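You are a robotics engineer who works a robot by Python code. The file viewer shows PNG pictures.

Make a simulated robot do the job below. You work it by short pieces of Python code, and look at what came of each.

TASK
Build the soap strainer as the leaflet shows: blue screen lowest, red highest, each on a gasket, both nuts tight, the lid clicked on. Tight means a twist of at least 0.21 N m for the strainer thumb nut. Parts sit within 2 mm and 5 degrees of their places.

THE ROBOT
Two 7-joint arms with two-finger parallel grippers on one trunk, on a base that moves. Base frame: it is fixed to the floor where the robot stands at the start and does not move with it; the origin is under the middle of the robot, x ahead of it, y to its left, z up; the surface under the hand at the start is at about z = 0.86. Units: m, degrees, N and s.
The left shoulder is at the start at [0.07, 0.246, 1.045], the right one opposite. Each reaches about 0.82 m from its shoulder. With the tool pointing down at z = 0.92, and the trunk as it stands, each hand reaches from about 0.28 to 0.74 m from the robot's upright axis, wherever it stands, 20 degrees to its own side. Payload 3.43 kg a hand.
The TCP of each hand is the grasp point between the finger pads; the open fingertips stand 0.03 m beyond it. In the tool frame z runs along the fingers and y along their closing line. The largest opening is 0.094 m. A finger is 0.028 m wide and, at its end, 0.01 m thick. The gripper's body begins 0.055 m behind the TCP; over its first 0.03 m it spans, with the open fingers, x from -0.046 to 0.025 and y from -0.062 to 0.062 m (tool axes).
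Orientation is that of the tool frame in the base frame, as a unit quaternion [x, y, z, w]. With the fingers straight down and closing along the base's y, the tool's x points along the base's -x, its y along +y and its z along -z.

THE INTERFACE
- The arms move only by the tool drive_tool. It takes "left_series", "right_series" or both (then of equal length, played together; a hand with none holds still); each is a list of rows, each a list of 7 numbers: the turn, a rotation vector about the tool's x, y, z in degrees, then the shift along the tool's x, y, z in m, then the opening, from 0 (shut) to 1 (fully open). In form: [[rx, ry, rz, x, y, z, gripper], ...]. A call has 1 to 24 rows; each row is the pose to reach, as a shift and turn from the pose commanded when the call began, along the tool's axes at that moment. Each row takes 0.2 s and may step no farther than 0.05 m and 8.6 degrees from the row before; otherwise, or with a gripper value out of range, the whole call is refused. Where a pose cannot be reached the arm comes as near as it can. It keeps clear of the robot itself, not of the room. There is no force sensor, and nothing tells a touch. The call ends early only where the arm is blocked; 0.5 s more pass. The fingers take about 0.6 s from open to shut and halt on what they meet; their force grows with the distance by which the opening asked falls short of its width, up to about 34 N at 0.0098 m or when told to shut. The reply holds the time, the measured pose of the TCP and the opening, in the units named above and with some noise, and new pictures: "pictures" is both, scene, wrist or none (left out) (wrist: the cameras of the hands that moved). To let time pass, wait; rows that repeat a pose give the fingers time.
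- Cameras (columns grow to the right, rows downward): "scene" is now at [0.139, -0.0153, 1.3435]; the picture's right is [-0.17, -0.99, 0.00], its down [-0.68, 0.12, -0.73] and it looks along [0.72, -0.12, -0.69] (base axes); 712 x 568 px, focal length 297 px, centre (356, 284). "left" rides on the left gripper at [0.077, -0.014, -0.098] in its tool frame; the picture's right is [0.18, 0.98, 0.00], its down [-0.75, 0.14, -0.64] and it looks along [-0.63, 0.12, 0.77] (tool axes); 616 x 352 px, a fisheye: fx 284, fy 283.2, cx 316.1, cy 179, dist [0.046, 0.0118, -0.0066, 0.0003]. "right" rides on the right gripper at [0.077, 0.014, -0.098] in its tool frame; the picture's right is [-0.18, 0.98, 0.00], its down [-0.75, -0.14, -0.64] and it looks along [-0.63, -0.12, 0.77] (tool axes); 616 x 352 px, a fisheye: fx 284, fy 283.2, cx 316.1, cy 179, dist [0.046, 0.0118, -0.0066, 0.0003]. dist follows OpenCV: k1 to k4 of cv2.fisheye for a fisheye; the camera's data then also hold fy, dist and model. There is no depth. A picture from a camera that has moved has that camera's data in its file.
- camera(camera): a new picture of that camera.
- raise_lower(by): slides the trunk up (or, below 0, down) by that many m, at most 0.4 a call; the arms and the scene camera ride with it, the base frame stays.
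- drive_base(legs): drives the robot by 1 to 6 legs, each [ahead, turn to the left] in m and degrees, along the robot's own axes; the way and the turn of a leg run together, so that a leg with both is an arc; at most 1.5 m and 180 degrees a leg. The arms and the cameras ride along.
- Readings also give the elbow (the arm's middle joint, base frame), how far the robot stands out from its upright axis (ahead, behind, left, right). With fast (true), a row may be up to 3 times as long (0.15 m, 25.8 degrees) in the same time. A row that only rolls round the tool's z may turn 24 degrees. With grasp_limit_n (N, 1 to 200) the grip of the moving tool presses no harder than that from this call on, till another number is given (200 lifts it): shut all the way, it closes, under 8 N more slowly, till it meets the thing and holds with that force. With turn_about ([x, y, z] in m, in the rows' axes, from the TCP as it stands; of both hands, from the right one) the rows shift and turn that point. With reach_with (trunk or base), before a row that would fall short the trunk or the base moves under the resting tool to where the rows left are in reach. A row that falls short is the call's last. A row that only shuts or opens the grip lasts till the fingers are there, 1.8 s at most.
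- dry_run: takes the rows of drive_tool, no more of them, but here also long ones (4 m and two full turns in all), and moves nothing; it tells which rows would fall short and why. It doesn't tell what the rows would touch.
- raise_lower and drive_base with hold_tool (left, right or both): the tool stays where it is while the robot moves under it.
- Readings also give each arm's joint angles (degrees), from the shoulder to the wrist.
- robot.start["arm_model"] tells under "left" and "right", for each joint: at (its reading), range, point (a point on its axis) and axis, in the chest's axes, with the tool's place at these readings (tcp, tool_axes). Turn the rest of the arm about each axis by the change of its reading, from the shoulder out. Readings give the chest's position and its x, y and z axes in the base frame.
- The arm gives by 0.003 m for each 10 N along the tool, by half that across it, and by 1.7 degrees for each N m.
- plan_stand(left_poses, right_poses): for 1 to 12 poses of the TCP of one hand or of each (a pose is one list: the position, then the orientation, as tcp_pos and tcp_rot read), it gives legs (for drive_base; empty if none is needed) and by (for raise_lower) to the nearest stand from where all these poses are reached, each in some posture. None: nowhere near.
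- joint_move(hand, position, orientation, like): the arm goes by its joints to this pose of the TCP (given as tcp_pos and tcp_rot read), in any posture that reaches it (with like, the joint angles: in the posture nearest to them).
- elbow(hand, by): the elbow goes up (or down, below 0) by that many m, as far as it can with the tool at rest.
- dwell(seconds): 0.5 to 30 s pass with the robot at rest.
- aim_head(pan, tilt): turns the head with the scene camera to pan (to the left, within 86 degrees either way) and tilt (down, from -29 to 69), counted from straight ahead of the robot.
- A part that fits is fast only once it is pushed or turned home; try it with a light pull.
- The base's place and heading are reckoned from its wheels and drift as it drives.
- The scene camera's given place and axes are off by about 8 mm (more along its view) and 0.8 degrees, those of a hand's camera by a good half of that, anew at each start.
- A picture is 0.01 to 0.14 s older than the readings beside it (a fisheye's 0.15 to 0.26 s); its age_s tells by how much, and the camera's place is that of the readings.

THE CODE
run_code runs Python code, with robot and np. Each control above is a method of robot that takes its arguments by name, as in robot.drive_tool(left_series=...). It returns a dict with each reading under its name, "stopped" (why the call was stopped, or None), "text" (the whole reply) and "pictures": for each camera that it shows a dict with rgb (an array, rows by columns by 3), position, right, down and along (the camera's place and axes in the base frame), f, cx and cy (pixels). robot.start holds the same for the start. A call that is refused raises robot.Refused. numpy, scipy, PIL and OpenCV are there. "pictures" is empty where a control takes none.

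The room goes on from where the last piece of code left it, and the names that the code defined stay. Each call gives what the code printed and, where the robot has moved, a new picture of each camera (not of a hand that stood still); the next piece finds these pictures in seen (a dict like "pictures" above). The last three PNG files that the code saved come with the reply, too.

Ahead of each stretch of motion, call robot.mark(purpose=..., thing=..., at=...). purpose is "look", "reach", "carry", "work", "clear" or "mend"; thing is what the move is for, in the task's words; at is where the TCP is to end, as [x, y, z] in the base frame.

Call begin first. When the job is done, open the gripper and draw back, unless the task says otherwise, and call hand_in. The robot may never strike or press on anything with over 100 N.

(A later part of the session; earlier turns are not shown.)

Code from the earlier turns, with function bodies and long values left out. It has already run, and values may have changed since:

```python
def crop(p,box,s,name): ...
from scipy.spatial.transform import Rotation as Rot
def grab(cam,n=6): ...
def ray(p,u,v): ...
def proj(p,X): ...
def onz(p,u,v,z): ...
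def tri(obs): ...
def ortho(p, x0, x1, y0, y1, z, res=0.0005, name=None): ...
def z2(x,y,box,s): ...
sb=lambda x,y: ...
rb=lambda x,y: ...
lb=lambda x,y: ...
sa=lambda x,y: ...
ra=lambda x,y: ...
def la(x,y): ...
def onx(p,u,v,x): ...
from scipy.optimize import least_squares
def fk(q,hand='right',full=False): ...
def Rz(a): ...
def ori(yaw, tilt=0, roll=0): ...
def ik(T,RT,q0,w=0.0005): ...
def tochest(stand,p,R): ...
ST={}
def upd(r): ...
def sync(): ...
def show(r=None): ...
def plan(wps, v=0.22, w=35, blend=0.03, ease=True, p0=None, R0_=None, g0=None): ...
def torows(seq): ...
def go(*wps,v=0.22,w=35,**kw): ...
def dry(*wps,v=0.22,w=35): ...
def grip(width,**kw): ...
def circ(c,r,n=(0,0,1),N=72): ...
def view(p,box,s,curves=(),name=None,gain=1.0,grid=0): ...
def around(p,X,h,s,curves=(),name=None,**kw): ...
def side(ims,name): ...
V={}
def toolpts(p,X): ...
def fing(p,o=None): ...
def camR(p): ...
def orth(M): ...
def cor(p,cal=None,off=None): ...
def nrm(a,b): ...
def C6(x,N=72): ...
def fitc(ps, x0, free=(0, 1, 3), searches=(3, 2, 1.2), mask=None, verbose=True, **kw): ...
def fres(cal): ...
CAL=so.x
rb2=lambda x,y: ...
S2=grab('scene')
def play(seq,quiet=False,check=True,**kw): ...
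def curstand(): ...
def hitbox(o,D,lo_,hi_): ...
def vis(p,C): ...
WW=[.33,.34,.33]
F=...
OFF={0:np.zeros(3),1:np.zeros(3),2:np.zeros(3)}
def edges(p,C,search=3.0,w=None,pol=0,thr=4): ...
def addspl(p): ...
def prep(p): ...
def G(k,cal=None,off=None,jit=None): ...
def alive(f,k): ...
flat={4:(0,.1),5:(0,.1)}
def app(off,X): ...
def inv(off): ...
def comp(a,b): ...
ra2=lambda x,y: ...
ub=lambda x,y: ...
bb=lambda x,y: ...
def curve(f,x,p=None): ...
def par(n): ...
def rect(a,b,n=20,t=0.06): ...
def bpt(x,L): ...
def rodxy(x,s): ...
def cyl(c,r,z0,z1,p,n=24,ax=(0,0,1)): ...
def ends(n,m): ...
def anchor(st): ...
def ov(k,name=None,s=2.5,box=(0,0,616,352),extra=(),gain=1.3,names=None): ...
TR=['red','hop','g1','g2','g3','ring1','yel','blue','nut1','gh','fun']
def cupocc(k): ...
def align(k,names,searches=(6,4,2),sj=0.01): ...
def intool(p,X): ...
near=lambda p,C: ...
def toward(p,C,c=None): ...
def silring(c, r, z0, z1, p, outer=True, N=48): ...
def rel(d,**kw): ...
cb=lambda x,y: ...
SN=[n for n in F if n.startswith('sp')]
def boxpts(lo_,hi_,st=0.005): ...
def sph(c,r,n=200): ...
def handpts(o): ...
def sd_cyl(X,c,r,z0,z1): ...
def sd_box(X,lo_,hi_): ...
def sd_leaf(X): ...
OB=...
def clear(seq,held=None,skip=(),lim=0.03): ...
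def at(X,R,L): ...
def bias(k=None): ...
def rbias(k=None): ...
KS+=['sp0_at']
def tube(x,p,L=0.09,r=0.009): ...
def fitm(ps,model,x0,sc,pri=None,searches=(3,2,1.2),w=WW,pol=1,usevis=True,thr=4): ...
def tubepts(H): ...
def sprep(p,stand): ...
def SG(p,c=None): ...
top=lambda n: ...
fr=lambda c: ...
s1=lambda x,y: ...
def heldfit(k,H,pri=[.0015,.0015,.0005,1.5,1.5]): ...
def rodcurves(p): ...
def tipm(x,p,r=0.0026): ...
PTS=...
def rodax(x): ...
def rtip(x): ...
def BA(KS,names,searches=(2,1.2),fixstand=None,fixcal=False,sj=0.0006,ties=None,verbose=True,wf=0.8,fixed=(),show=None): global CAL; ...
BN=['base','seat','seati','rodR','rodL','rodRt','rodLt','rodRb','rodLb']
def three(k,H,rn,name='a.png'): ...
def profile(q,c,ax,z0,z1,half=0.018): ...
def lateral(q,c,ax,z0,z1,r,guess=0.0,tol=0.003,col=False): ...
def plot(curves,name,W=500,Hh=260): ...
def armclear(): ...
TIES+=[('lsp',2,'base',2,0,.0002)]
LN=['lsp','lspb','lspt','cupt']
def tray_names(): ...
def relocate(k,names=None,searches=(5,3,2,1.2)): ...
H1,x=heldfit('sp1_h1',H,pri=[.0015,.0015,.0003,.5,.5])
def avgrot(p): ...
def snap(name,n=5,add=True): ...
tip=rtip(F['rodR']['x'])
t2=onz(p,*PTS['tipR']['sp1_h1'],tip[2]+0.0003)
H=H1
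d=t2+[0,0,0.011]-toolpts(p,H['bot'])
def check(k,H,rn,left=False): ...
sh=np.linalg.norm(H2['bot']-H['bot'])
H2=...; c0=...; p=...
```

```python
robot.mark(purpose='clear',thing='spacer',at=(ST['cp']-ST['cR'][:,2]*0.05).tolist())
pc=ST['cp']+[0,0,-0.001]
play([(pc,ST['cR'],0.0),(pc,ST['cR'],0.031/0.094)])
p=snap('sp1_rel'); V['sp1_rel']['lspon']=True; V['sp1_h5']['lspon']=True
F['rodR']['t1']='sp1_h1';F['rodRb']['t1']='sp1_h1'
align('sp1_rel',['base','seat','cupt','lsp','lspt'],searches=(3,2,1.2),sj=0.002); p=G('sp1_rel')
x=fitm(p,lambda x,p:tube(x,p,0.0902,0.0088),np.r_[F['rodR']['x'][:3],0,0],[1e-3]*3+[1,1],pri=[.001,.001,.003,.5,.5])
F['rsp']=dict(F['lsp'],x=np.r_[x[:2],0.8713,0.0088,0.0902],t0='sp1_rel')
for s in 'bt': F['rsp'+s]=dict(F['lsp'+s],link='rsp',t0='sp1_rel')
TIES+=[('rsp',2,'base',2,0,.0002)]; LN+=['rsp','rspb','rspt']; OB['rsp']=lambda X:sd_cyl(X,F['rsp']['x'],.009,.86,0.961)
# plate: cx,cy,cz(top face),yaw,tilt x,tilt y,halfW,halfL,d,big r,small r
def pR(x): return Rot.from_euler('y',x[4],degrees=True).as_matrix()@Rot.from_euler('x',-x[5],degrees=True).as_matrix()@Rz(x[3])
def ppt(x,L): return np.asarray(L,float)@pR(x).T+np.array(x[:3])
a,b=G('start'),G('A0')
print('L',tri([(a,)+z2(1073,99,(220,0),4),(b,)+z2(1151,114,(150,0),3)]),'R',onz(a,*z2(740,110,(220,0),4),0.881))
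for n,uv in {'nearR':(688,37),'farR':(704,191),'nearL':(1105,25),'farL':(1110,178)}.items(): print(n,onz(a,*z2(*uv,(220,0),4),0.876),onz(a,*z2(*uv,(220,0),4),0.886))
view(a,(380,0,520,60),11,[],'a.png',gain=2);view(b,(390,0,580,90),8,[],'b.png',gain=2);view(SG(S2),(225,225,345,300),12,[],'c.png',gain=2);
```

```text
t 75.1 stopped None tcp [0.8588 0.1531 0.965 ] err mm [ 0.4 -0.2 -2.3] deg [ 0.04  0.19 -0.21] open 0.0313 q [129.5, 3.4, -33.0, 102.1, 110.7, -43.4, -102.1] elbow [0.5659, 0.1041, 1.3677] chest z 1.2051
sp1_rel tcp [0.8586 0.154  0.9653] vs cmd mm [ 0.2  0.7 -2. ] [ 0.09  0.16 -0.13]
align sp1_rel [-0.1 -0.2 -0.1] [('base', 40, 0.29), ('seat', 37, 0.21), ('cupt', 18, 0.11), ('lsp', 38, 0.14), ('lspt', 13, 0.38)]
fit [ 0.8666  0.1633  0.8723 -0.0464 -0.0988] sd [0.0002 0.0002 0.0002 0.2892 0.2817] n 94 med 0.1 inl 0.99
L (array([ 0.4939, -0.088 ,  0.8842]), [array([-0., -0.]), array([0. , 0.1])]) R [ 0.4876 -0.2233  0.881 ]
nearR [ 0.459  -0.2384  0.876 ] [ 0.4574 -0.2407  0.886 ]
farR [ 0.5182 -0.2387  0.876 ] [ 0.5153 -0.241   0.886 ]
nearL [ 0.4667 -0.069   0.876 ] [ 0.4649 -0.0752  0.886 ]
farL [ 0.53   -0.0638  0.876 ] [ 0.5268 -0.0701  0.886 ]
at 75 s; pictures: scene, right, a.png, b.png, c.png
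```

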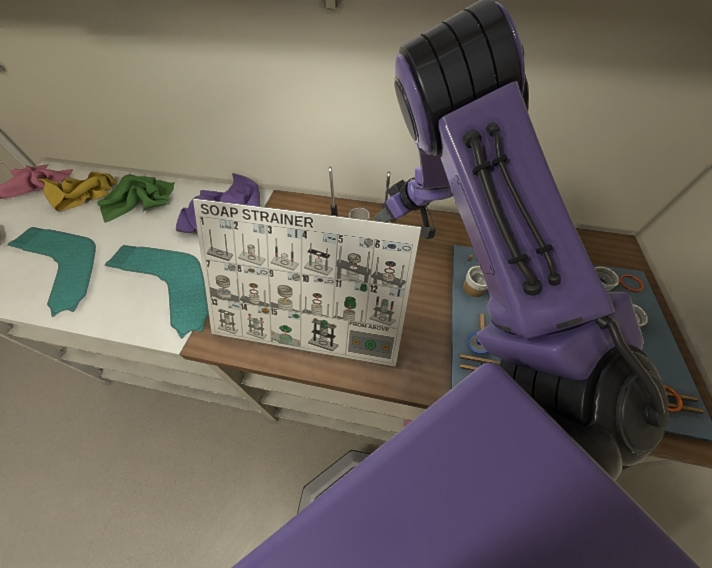

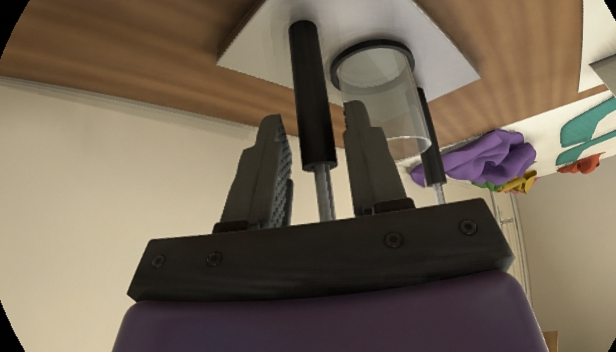

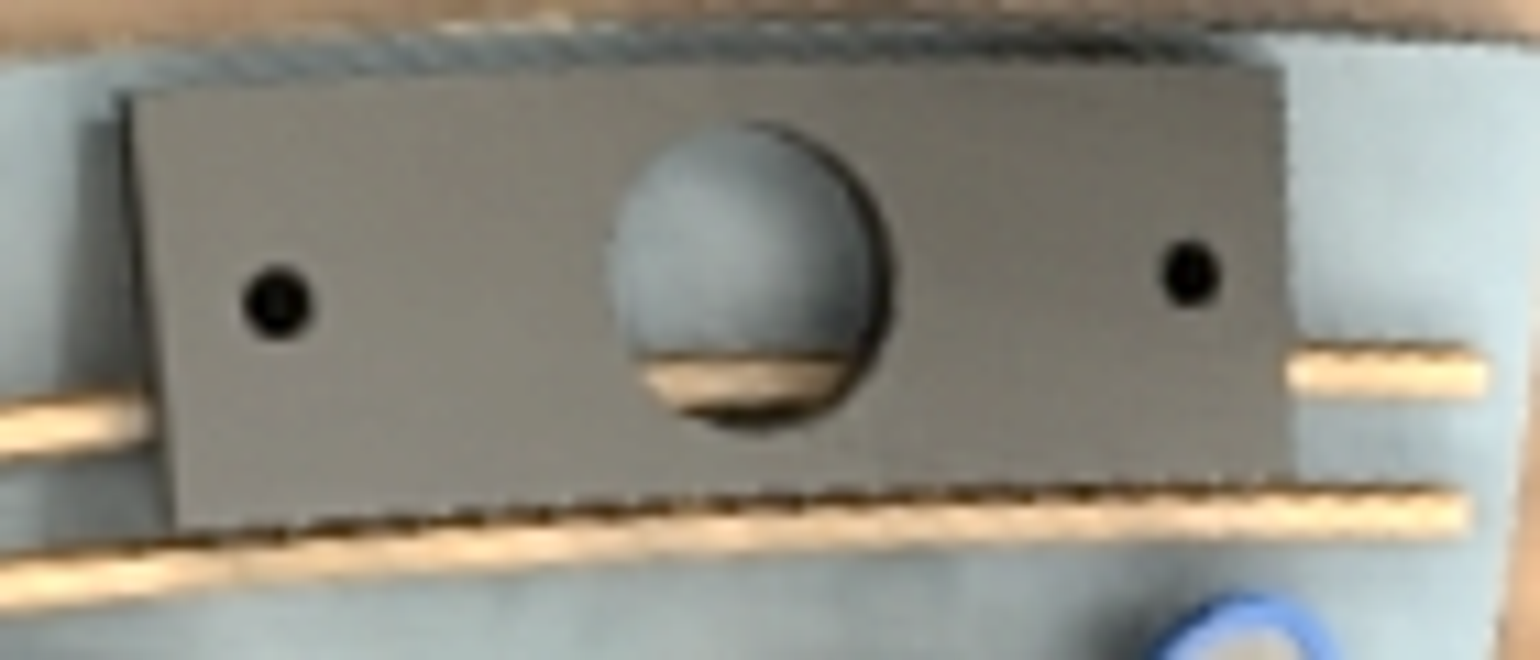

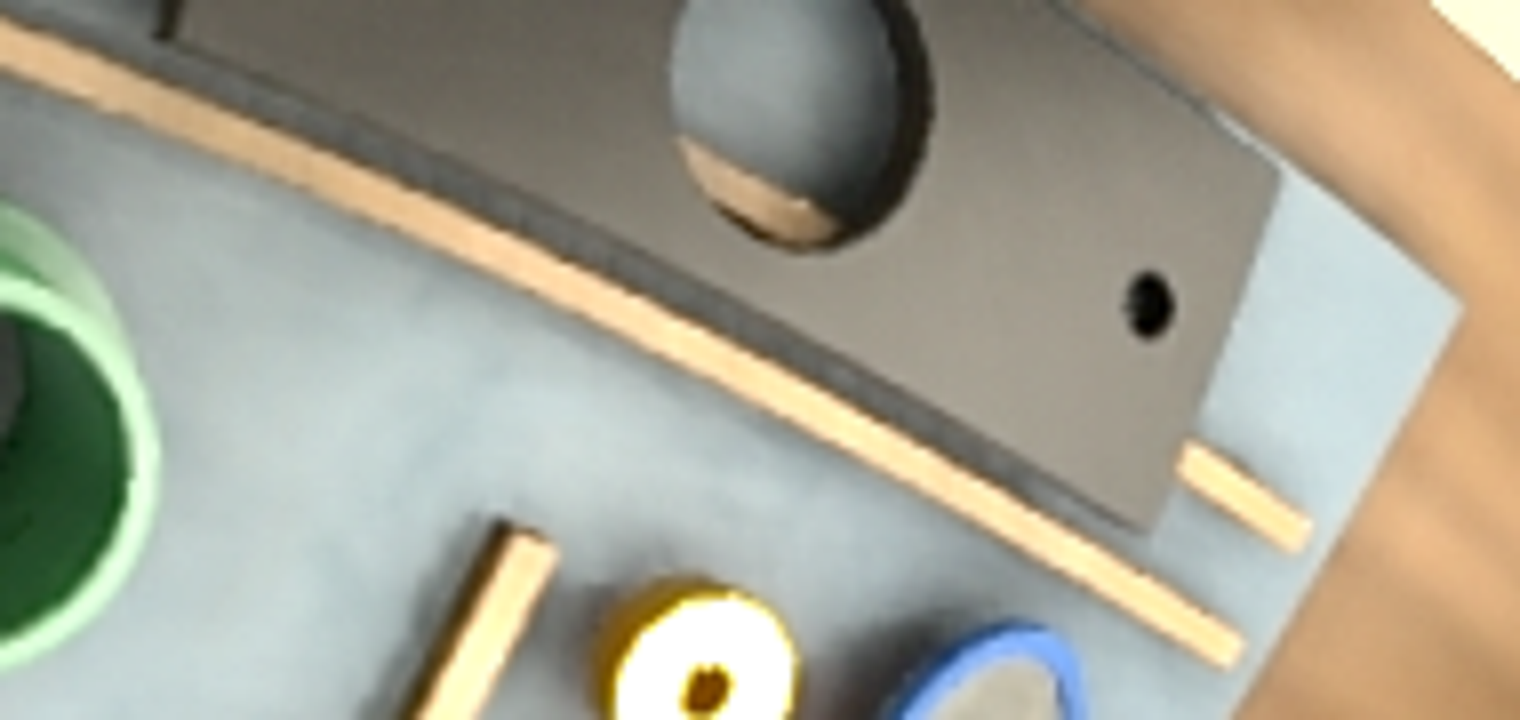

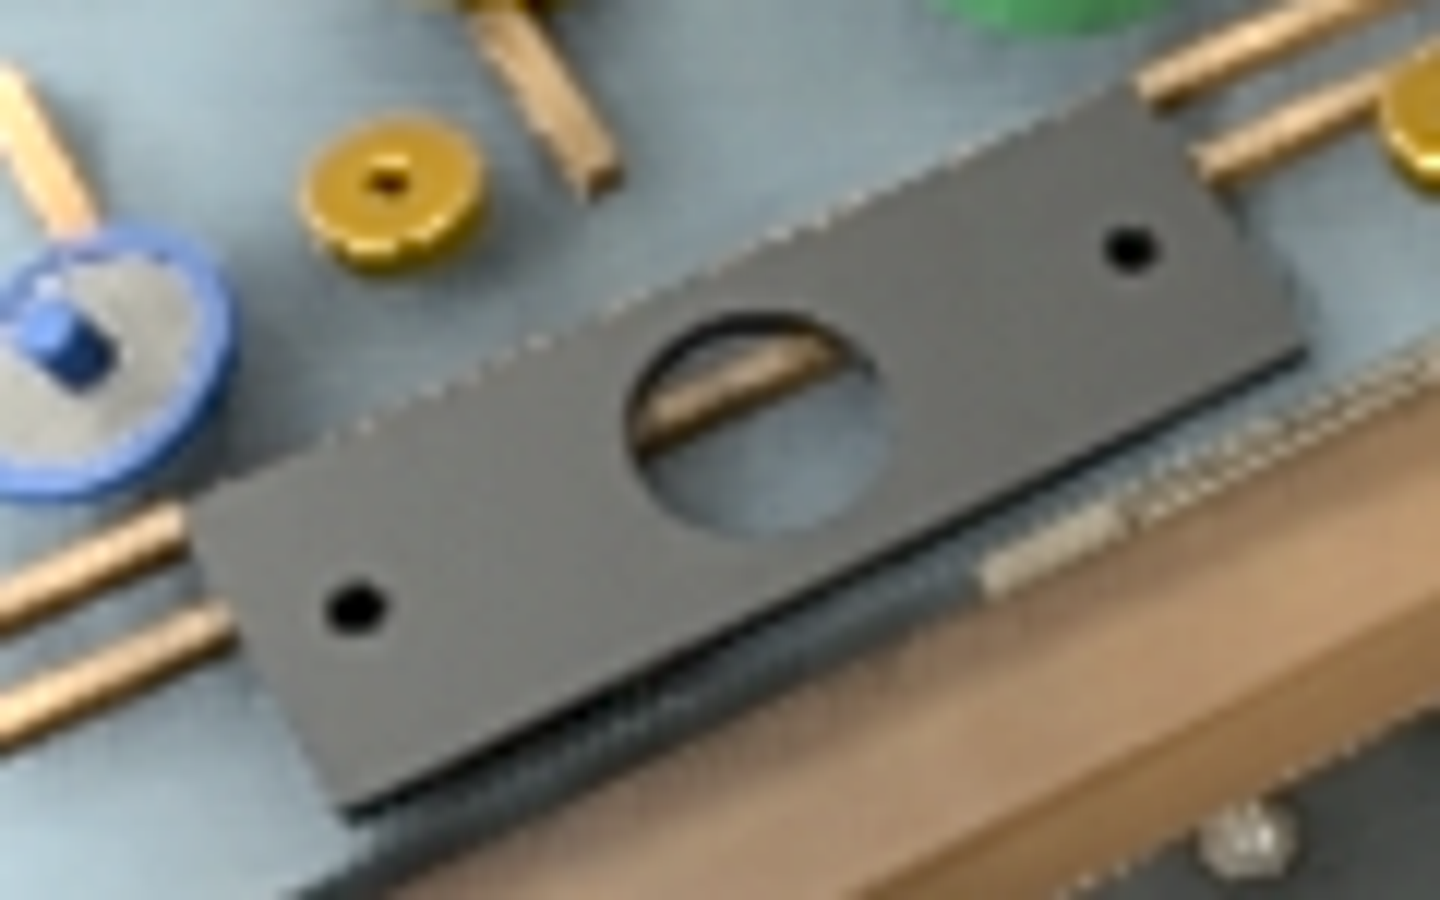

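```python
def plate(x,p):
    out=[(ppt(x,np.c_[rect(x[6],x[7],24),np.zeros(96)]),ends(24,4),dict(w=None,pol=0,thr=3)),(ppt(x,circ([0,0,0],x[9],N=48)),np.ones(49,bool),dict(w=None,pol=0,thr=3))]
    for s in(-1,1): out.append((ppt(x,circ([0,s*x[8],0],x[10],N=16)),np.ones(17,bool),dict(w=WW,pol=1,thr=3)))
    return out
x0=[0.491,-0.1555,0.884,-2.5,-11,0,0.031,0.084,0.068,0.022,0.0048]
ps=[G('start'),G('A0'),G('cup_up3')]
DP=fitm(ps,plate,x0,[1e-3]*3+[1]*3+[1e-3]*5,searches=(2.5,2,1.2))
side([view(ps[0],(380,0,520,60),6,[c for c,*_ in plate(DP,0)],gain=2),view(ps[1],(390,0,580,90),4,[c for c,*_ in plate(DP,0)],gain=2)],'a.png')
view(SG(S2),(225,225,345,300),10,[c for c,*_ in plate(DP,0)],'b.png',gain=2)
Rd=pR(DP)@ori(90); tg=at(ppt(DP,[0,0,-0.005]),Rd,[0,0,0.03]); print(tg,Rd)
def dryto(*wps):
    seq=[(np.array(p,float),R,1.0) for p,R in wps]; print(robot.dry_run(right_series=torows(seq))['text'])
dryto(([0.80,0.05,1.05],ori(50,20)),([0.62,-0.2,1.05],ori(80)),(tg+[0,0,0.08],Rd),(tg,Rd))
Rd2=pR(DP)@ori(-90)
dryto(([0.80,0.05,1.05],ori(50,20)),([0.62,-0.2,1.05],ori(-30)),(tg+[0,0,0.08],Rd2),(tg,Rd2))
for R in (Rd,Rd2): print(robot.plan_stand(right_poses=[np.r_[tg+[0,0,dz],Rot.from_matrix(R).as_quat()].tolist() for dz in(0,0.1)])['text'])
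```

```text
fit [  0.4906  -0.1558   0.8838  -2.8615 -11.0573   0.5634   0.0295   0.0847   0.0681   0.0212   0.0047] sd [0.0001 0.0003 0.0005 0.1063 0.5452 0.3054 0.0001 0.0003 0.0003 0.0001 0.0001] n 322 med 0.1 inl 0.94
[ 0.4858 -0.1555  0.9083] [[-0.0509 -0.9801  0.1918]
 [-0.9987  0.0499 -0.0098]
 [ 0.0001 -0.192  -0.9814]]
right hand would fall short: row 3, 4 (row 3: joint 4 at its end (1 is at the shoulder); short by 0.108 m and 10.0 degrees; the last pose is in reach with the trunk moved by -0.35 m; with reach_with the robot looks for a place from which the rows are in reach)
right hand would fall short: row 3, 4 (row 3: joint 4 at its end (1 is at the shoulder); short by 0.11 m and 47.0 degrees; the last pose is in reach with the trunk moved by -0.35 m; with reach_with the robot looks for a place from which the rows are in reach)
legs: [[0.0, -90.0], [-0.15, 0.0], [0.0, 90.0]]
by: 0.0
legs: [[0.0, -90.0], [-0.15, 0.0], [0.0, 90.0]]
by: 0.0
at 75 s; pictures: scene, a.png, b.png
```

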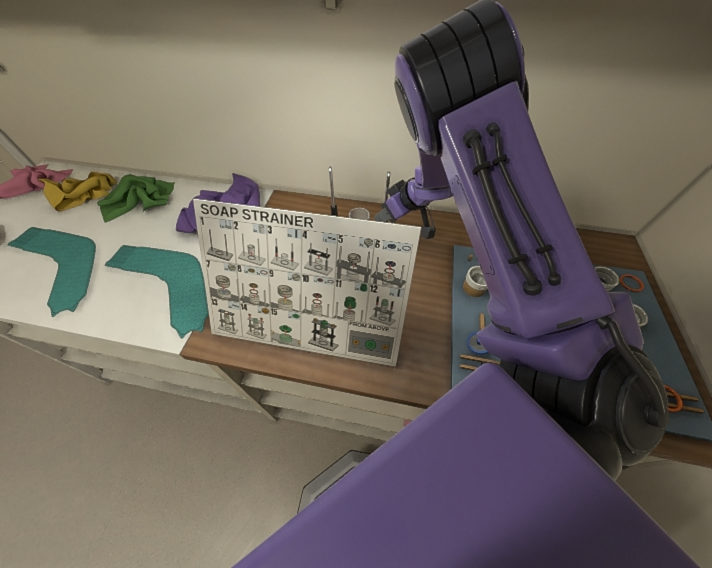

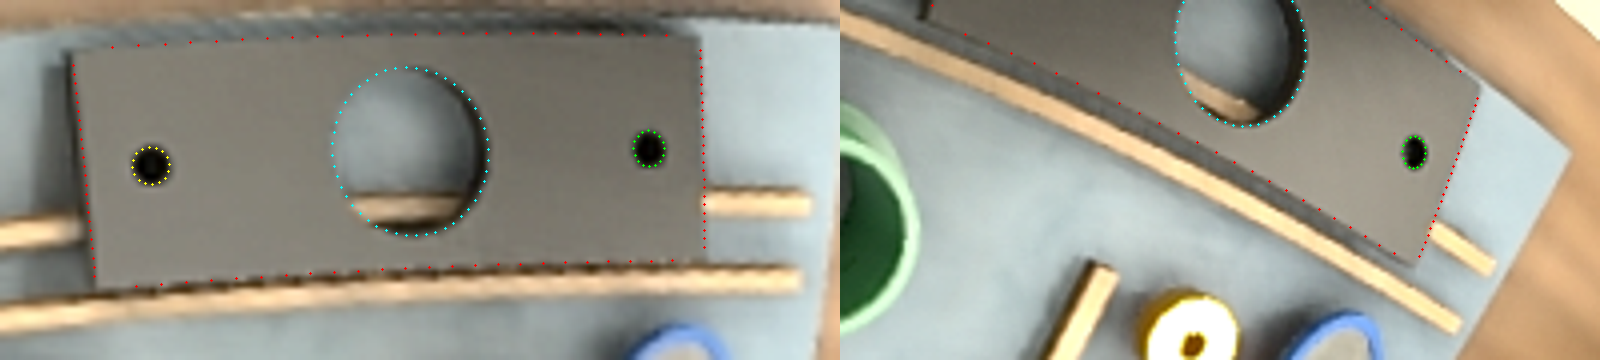

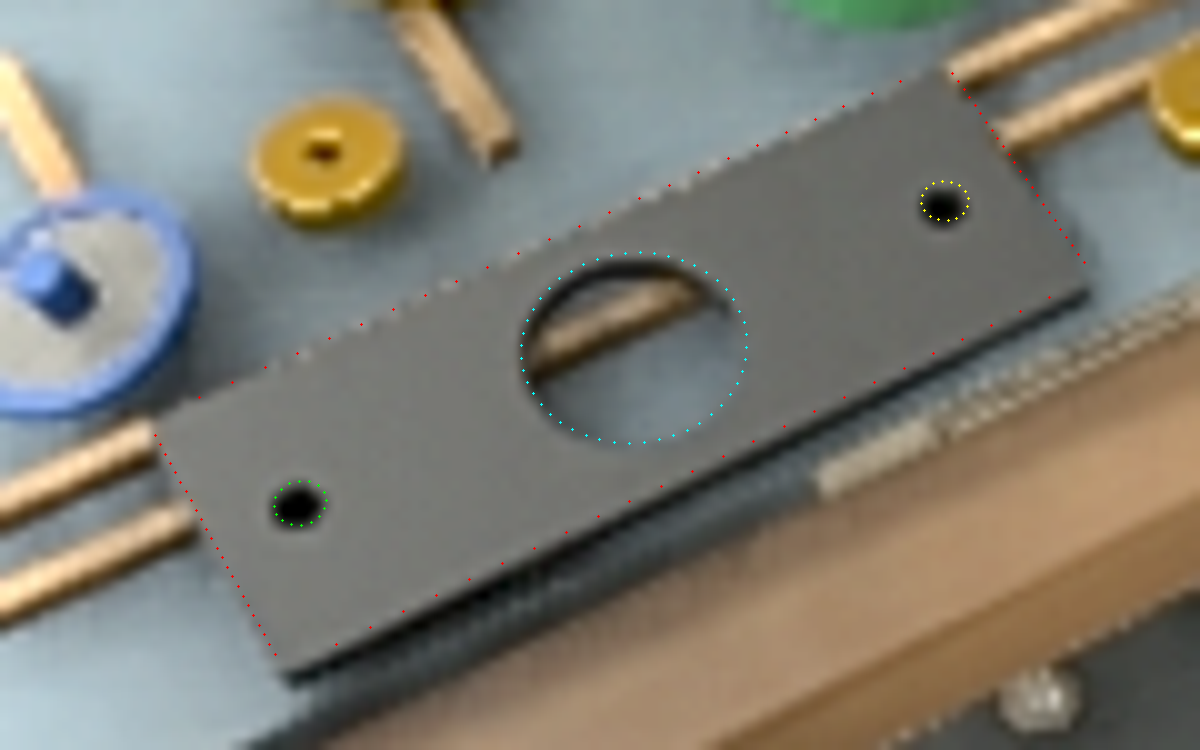

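```python
for q4 in (5,10,20,30,40,60,120,130,135,140,144):
    T,RT,pts=fk(np.array([90,0,0,q4,0,-90,0]),full=True); print(q4,round(np.linalg.norm(pts[5]-pts[1]),3),end=' | ')
print()
hd=np.radians(43.2); fw=np.array([np.cos(hd),np.sin(hd),0])
for back in (0.25,0.3):
    s=fw*back
    print(back,end=' '); dryto(([0.80,0.05,1.05],ori(50,20)),(tg+s+[0.03,0,0.12],Rd),(tg+s+[0,0,0.08],Rd),(tg+s,Rd))
F['nut2']=dict(x=np.r_[onz(G('start'),*z2(568,115,(220,0),4),0.885),0.0043,0,0],w=WW,pol=1,pri=dict(flat)); print(F['nut2']['x'])
for n,R,zz in (('blue',pR([0,0,0,0,0.9,13.2])@ori(0),0.913),('yel',pR([0,0,0,0,-1.6,-16.3])@ori(0),0.914),('nut1',ori(0),0.903),('nut2',ori(0),0.903),('g3',ori(-20),0.908),('hop',ori(0),0.93),('g2',ori(-20),0.901)):
    for dz in (0,0.055,-0.06):
        c=np.r_[F[n]['x'][:2],zz-dz]-R[:,2]*[1,1,0]*0.033
        print(n,dz,end=' '); dryto(([0.80,0.0,1.0],ori(40,10)),([0.72,-0.25,0.98],R),(c+[0,0,0.05],R),(c,R))
```

```text
5 0.626 | 10 0.627 | 20 0.625 | 30 0.618 | 40 0.607 | 60 0.57 | 120 0.365 | 130 0.32 | 135 0.296 | 140 0.272 | 144 0.253 | 
0.25 every row is in reach
0.3 every row is in reach
[ 0.4793 -0.287   0.885   0.0043  0.      0.    ]
blue 0 right hand would fall short: row 3, 4 (row 3: joint 4 at its end (1 is at the shoulder); short by 0.06 m and 0.0 degrees; the last pose is in reach with the trunk moved by 0.05 m; with reach_with the robot looks for a place from which the rows are in reach)
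blue 0.055 right hand would fall short: row 3 (row 3: joint 4 at its end (1 is at the shoulder); short by 0.039 m and 0.0 degrees; another posture of the arm reaches the last pose; with reach_with the robot looks for a place from which the rows are in reach)
blue -0.06 right hand would fall short: row 3, 4 (row 3: joint 4 at its end (1 is at the shoulder); short by 0.07 m and 0.0 degrees; the last pose is in reach with the trunk moved by -0.2 m; with reach_with the robot looks for a place from which the rows are in reach)
yel 0 every row is in reach
yel 0.055 every row is in reach
yel -0.06 every row is in reach
nut1 0 right hand would fall short: row 3 (row 3: joint 4 at its end (1 is at the shoulder); short by 0.019 m and 0.0 degrees; another posture of the arm reaches the last pose; with reach_with the robot looks for a place from which the rows are in reach)
nut1 0.055 every row is in reach
nut1 -0.06 right hand would fall short: row 3, 4 (row 3: joint 4 at its end (1 is at the shoulder); short by 0.026 m and 0.0 degrees; the last pose is in reach with the trunk moved by -0.2 m; with reach_with the robot looks for a place from which the rows are in reach)
nut2 0 every row is in reach
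nut2 0.055 every row is in reach
nut2 -0.06 every row is in reach
g3 0 every row is in reach
g3 0.055 every row is in reach
g3 -0.06 every row is in reach
hop 0 every row is in reach
hop 0.055 every row is in reach
hop -0.06 every row is in reach
g2 0 every row is in reach
g2 0.055 every row is in reach
g2 -0.06 every row is in reach
at 75 s; pictures: scene
```

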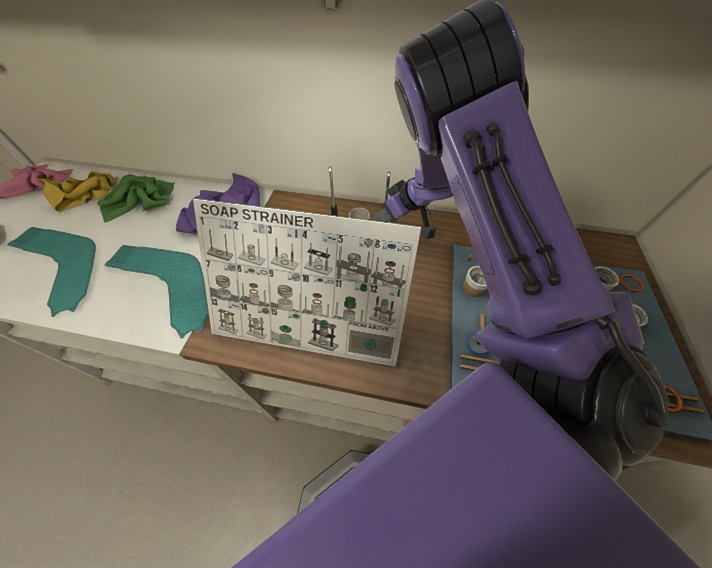

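```python
c0=ST['cp'].copy()
seq=plan([(c0-ST['cR'][:,2]*0.04,None,None,0.12),([0.79,0.06,1.035],ori(62,22),0.05),([0.70,-0.025,1.04],ori(87,0),0.08)],v=0.2); clear(seq)
robot.mark(purpose='reach',thing='dark plate',at=tg.tolist())
play(seq)
p=snap('tr1'); V['tr1']['lspon']=True; p=relocate('tr1',tray_names())
ov('tr1','a.png',2.5)
```

```text
rows 11 clearances mm [(6, 'rsp', 'fingers', 1), (11, 'rodR', 'fingers', 1), (15, 'rodR', 'body', 0), (22, 'stack', 'fingers', 0), (30, 'leaflet', 'body', 7)]
t 77.9 stopped None tcp [ 0.7007 -0.0247  1.0412] err mm [0.7 0.3 1.2] deg [-0.07  0.25 -0.08] open 0.0797 q [142.7, -14.2, -54.5, 126.9, 66.6, -60.8, -109.1] elbow [0.4718, 0.1312, 1.4217] chest z 1.205
tr1 tcp [ 0.7003 -0.0243  1.0408] vs cmd mm [0.3 0.7 0.8] [-0.04  0.21  0.03]
align tr1 [0.9 0.2 0.8] [('fun', 31, 0.12)]
at 78 s; pictures: scene, right, a.png
```

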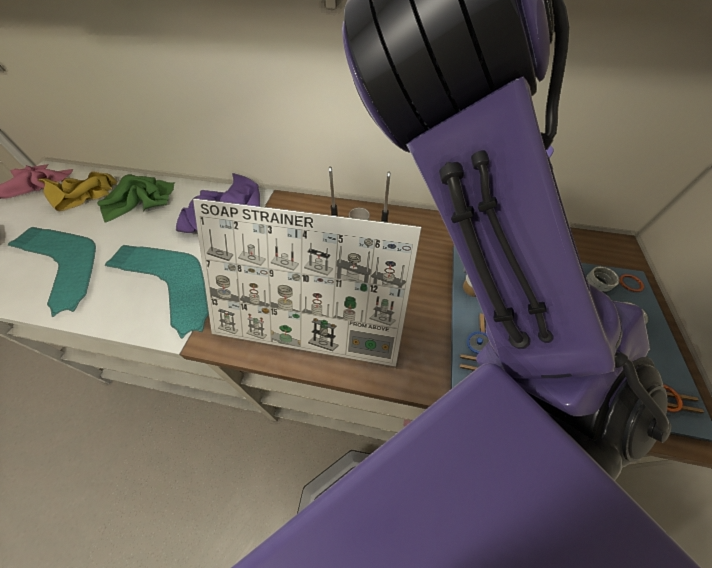

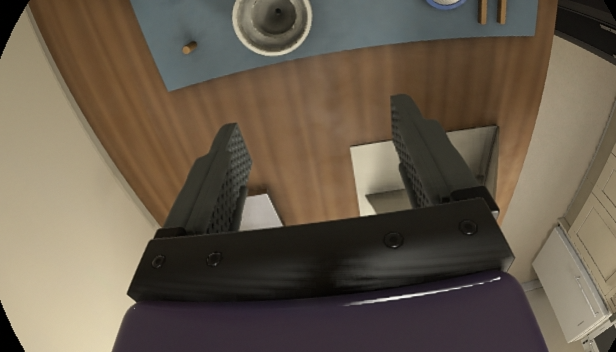

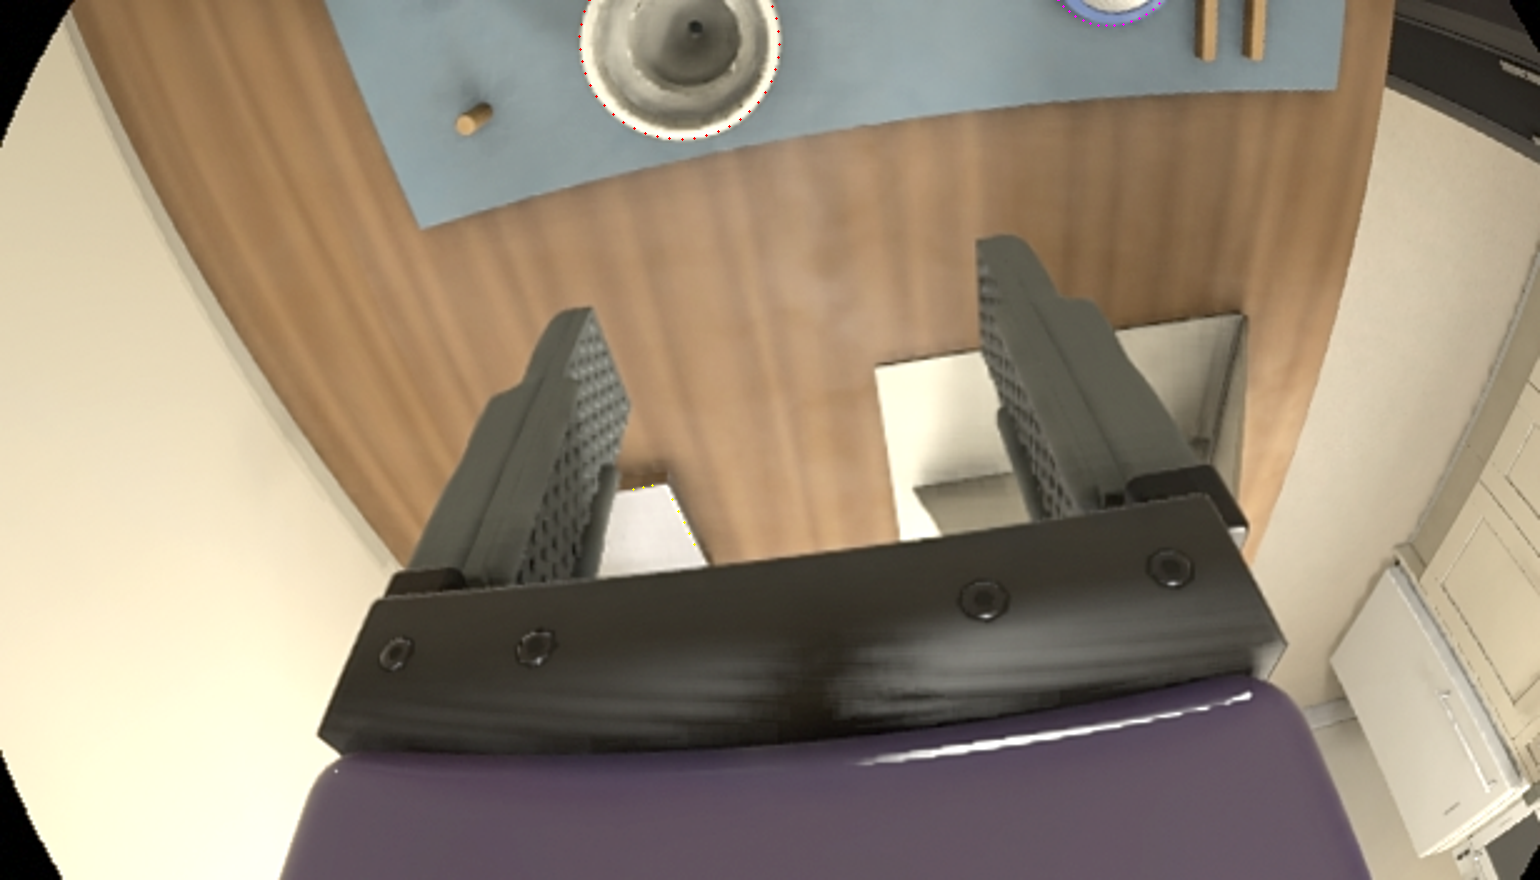

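```python
def rebase(r,old):
    # carry the commanded pose along with the base, and start a new stand
    (x0,y0,h0),(x1,y1,h1)=old['robot x, y, heading'],r['robot x, y, heading']
    e=ST['cp']-ST['p']; eR=ST['cR']@ST['R'].T; upd(r); ST['cp']=ST['p']+Rz(h1-h0)@e; ST['cR']=Rz(h1-h0)@eR@Rz(h0-h1)@ST['R']
    ST['stand']=max(OFF)+1; OFF[ST['stand']]=np.zeros(3)
old=ST['r']; r=robot.drive_base(legs=[[-0.27,0]]); print(r['text']); rebase(r,old)
p=snap('dp0'); V['dp0']['lspon']=True
ov('dp0','a.png',2.5,extra=[c for c,*_ in plate(DP,0)]);
```

```text
t: 79.9
left_tcp_pos: [0.2553, 0.413, 1.3573]
left_tcp_rot: [-0.365, 0.931, -0.001, -0.002]
left_opening: 0.0941
left_joint angles: [148.6, -2.1, 15.6, 44.7, 41.8, -131.7, 61.0]
left_elbow: [-0.0232, 0.2522, 1.4363]
right_tcp_pos: [0.5085, -0.2075, 1.0402]
right_tcp_rot: [-0.686, 0.728, 0.001, -0.003]
right_opening: 0.0797
right_joint angles: [142.7, -14.1, -54.6, 126.8, 66.6, -60.8, -109.1]
right_elbow: [0.2783, -0.0559, 1.4234]
trunk travel left (down, up): [-0.785, 0.055]
robot x, y, heading: [-0.0478, -0.082, 42.7]
stands out: [0.618, 0.272, 0.309, 0.533]
chest position: [-0.0435, -0.0807, 1.2047]
chest axes: [[0.7333, 0.6799, -0.003], [-0.6799, 0.7333, 0.0001], [0.0022, 0.002, 1.0]]
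head pan, tilt: [-35.0, 55.1]
dp0 tcp [ 0.5084 -0.2069  1.0391] vs cmd mm [0.6 0.9 0.1] [ 0.01  0.32 -0.01]
at 80 s; pictures: scene, right, left, a.png
```

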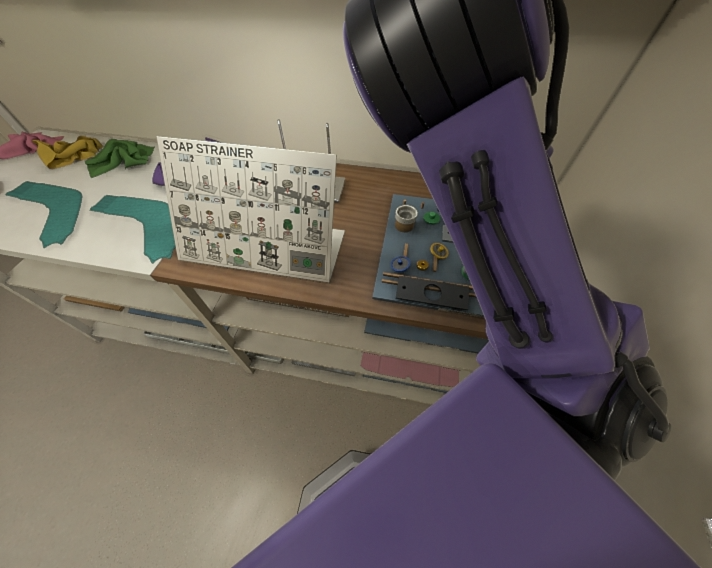

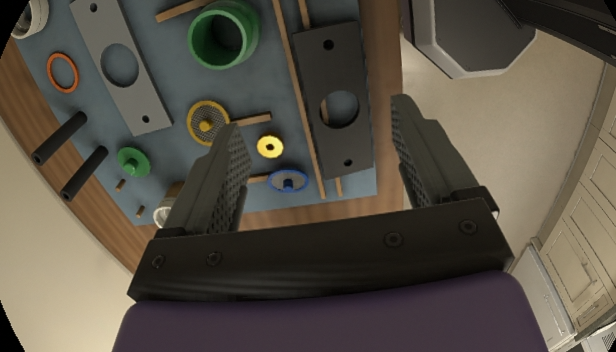

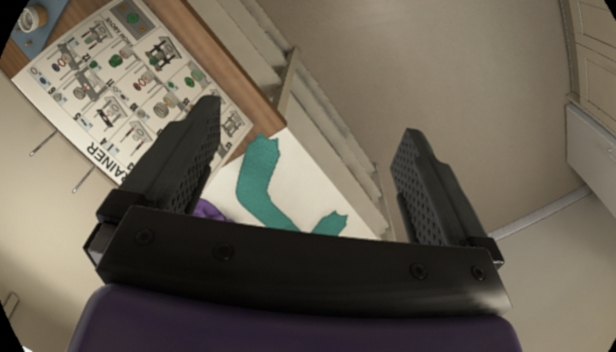

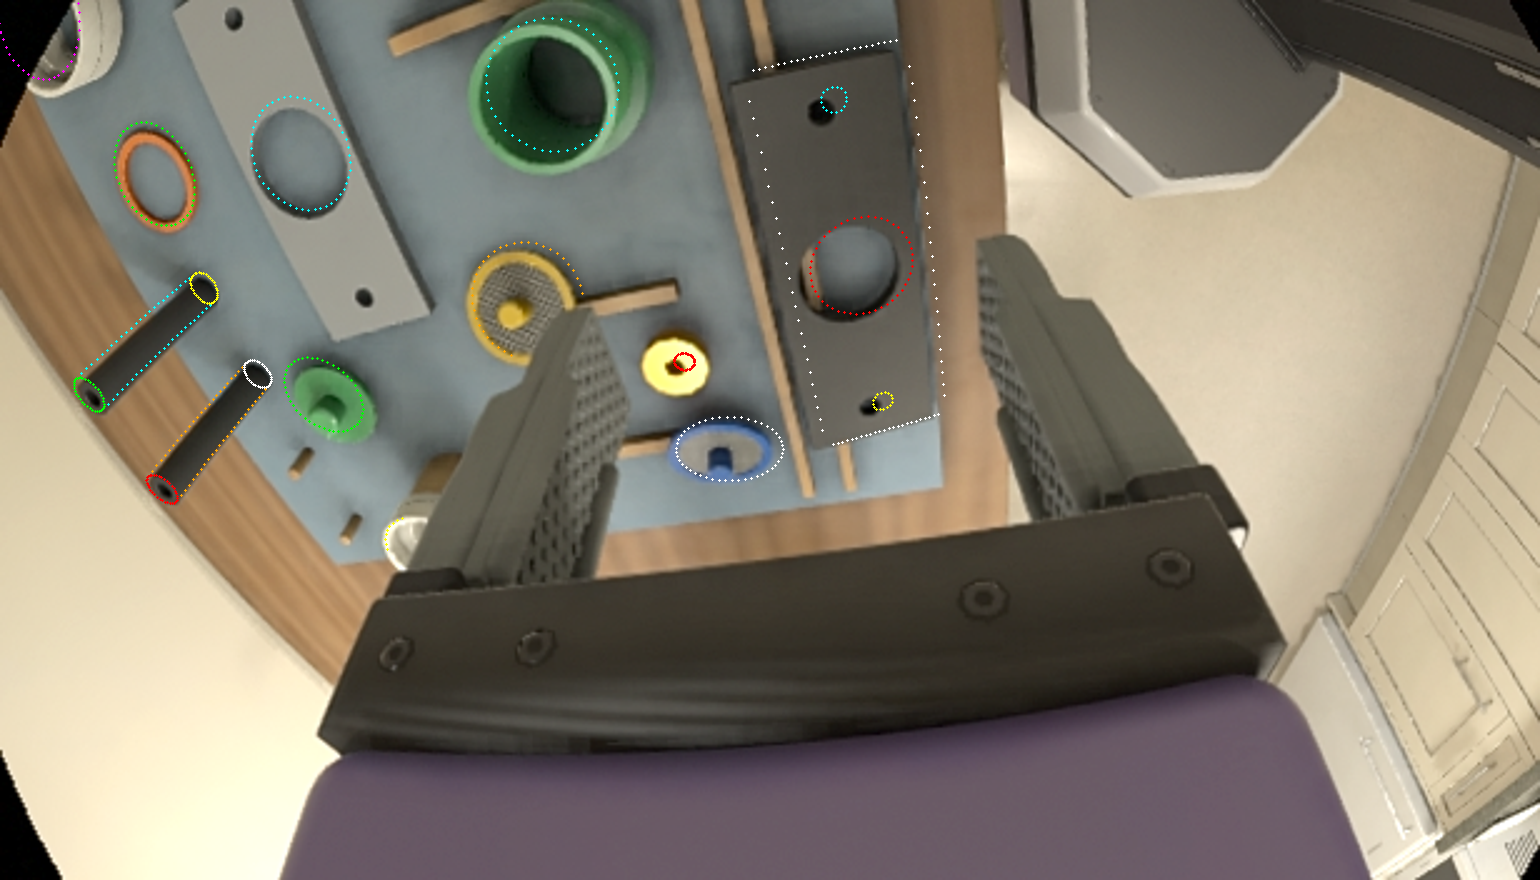

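```python
def coarse(k,pairs):
    st=V[k]['stand']; f=lambda o:np.concatenate([proj(G(k,off=o),X)-np.array(uv) for X,uv in pairs])
    s=least_squares(f,OFF[st],x_scale=[1e-3,1e-3,.2]); OFF[st]=s.x; print('stand offset',s.x,s.fun.round(1))
u=lambda x,y:z2(x,y,(0,0),2.5)
coarse('dp0',[(F['hop']['x'][:3],u(543,99)),(F['gh']['x'][:3],u(300,163)),(F['g1']['x'][:3],u(155,181)),(F['nut1']['x'][:3],u(676,367)),(top('sp3'),u(94,398)),(top('sp2'),u(165,492)),(ppt(DP,[0,-.068,0]),u(821,112)),(ppt(DP,[0,.068,0]),u(869,407))])
def addplate(n,x,pol=0,w=None,**kw):
    F[n]=dict(x=np.array(x,float),sc=[1e-3]*3+[.5]*3+[1e-3]*5,yawi=3,fn=lambda x,p:ppt(x,np.c_[rect(x[6],x[7],24),np.zeros(96)]),w=w,pol=pol,thr=4,mask=lambda p,C:ends(24,4),**kw)
    kw.pop('pri',None)
    F[n+'B']=dict(link=n,fn=lambda x,p:ppt(x,circ([0,0,0],x[9],N=48)),w=w,pol=-pol,thr=4,**kw)
    for s,c in((-1,'R'),(1,'L')): F[n+c]=dict(link=n,fn=lambda x,p,s=s:ppt(x,circ([0,s*x[8],0],x[10],N=20)),w=WW,pol=1,thr=4,**kw)
    return [n,n+'B',n+'R',n+'L']
DN=addplate('dp',DP)
g=F['gh']['x']; GN=addplate('gp',[g[0],g[1],g[2],-2.8,0,0,0.03,0.085,0.068,0.0252,0.0048],pol=-1,w=WW,pri={4:(0,.1),5:(0,.1)})
TR.remove('gh'); F.pop('gh')
F['lid']['x']=np.r_[onz(G('dp0'),*u(333,403),0.876),0.024,0,0]; F['lid']['pri']=dict(flat)
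F['ring2']['x'][:3]=onz(G('start'),*z2(464,686,(200,0),3.5),0.898)
TR+=['lid','ring2']
def ALL(): return TR+BN+SN+LN+DN+GN
KT=['start','cup_pre','cup_at','cup_up','cup_up3','A0','dp0','sp0_pre','sp1_pre','tr1']
BA(KT,TR+DN+GN+SN,searches=(3,2.5,2),fixcal=True,fixstand=2,verbose=False,fixed=[n for n in TR+SN if n not in('lid','ring2')])
BA(KS,ALL(),searches=(1.5,1.2),fixstand=2,show=['dp','gp','lid','ring2','blue','yel','nut1','base'],verbose=2)
anchor(ST['stand']); print(F['dp']['x'])
ov('dp0','a.png',3.5,(0,0,420,230));
```

```text
stand offset [-0.0047 -0.0025  0.1898] [ 0.1  0.  -1.7  0.2 -1.5  0.6  0.6  1.  -2.4  1.2 -1.7  0.9  1.7 -0.5  2.1  0.6]
CAL [-0.0002 -0.0006 -0.0034 -0.1672 -0.5726  0.1059] sd [0.0002 0.0002 0.0003 0.0363 0.0389 0.0455] med 0.111
{0: array([-0.0013, -0.019 , -1.6128]), 1: array([-0.0009, -0.019 , -1.6813]), 3: array([-0.0073, -0.0031,  0.1962])}
  tr1 jit mm [0.5 0.2 0.2] [ 0.   -0.03  0.01] true-cmd [0.8 0.9 1. ] n 31
  dp0 jit mm [0.  0.  2.1] [ 0.07 -0.17  0.  ] true-cmd [0.6 0.9 2.2] n 711
  dp [  0.4904  -0.1562   0.8847  -2.9745 -11.1264   0.6527   0.0297   0.0845   0.0678   0.0212   0.0048] sd mm [0.4 0.7 1. ] []
  gp [ 0.7    -0.2718  0.8783 -3.1401 -0.0012 -0.0108  0.0299  0.0849  0.0679  0.0251  0.0047] sd mm [0.5 0.4 0.5] []
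  lid [ 0.7592 -0.156   0.8793  0.0252 -0.0164 -0.0016] sd mm [0.4 0.3 0.4] []
  ring2 [ 0.7811 -0.3858  0.9004  0.0304 -0.0015  0.0008] sd mm [6.9 1.1 7.2] []
  blue [ 0.5705 -0.0743  0.8805  0.0257  0.7182 13.2555] sd mm [0.4 0.9 1.1] []
  yel [  0.6304  -0.1761   0.8809   0.0256  -1.5965 -16.2978] sd mm [0.4 0.5 0.6] []
  nut1 [ 0.5731 -0.1311  0.8851  0.0043  0.0002  0.0001] sd mm [0.6 1.3 1.9] []
  base [ 0.8668  0.2316  0.8714 -0.3864  0.0598  0.1     0.0682  0.004   0.2075] sd mm [0.3 0.3 0.3] []
[  0.4971  -0.1524   0.8847  -3.1707 -11.1264   0.6527   0.0297   0.0845   0.0678   0.0212   0.0048]
at 80 s; pictures: a.png
```

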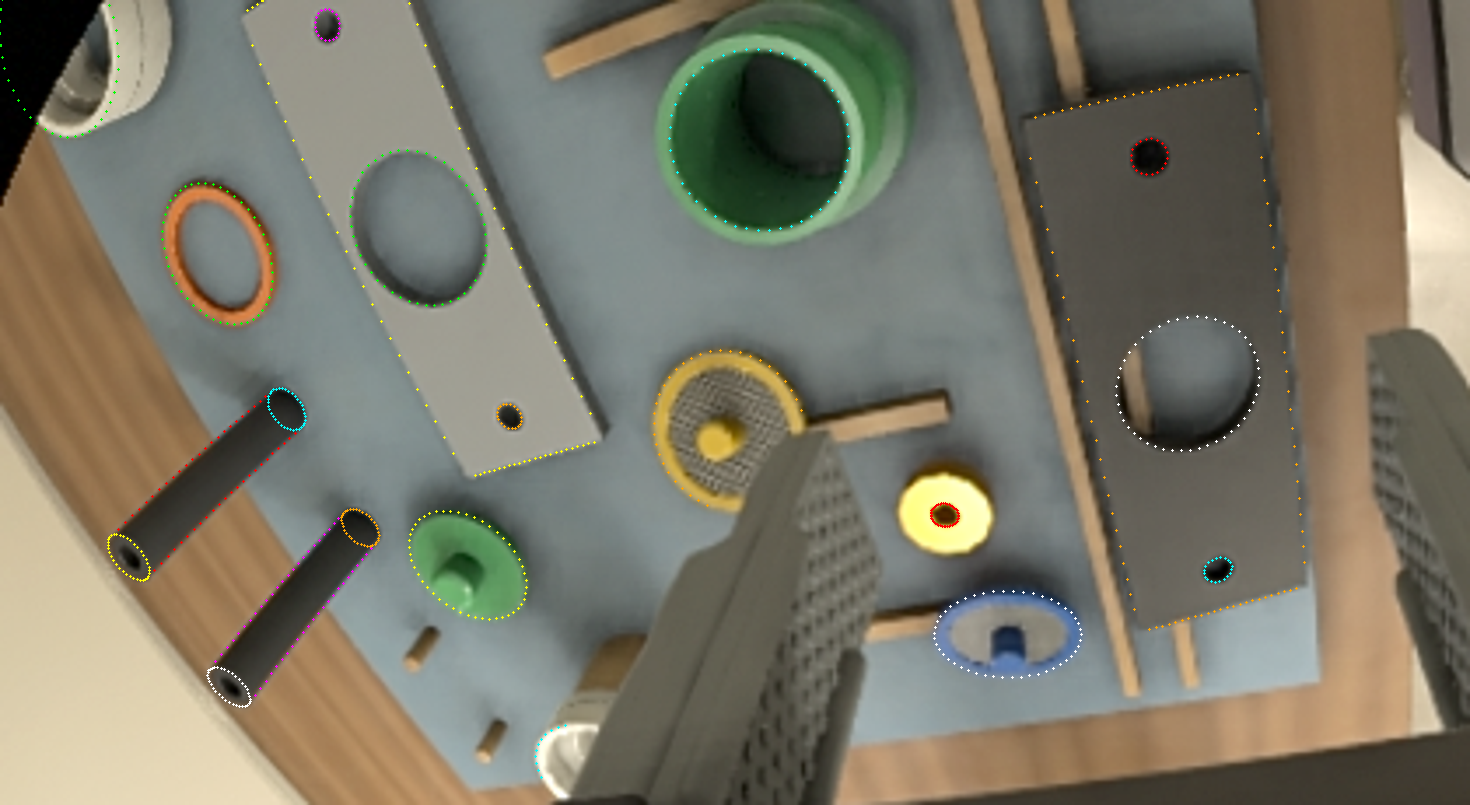

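```python
print(fres(CAL).round(1).reshape(-1,2).T)
ims=[]
for k in('start','dp0','sp1_pre'):
    p=G(k); o=p['o']
    ims.append([around(p,toolpts(p,[0.004,s*o/2,0.026]),34,7,fing(p),gain=1.6) for s in(-1,1)])
side([i[0] for i in ims],'a.png'); side([i[1] for i in ims],'b.png')
```

```text
[[ 1.1  2.4 -1.4 -1.1  0.4  2.1 -1.2 -0.8]
 [-0.5  0.1  0.7 -2.8 -0.   0.5  0.4  0.9]]
at 80 s; pictures: a.png, b.png
```

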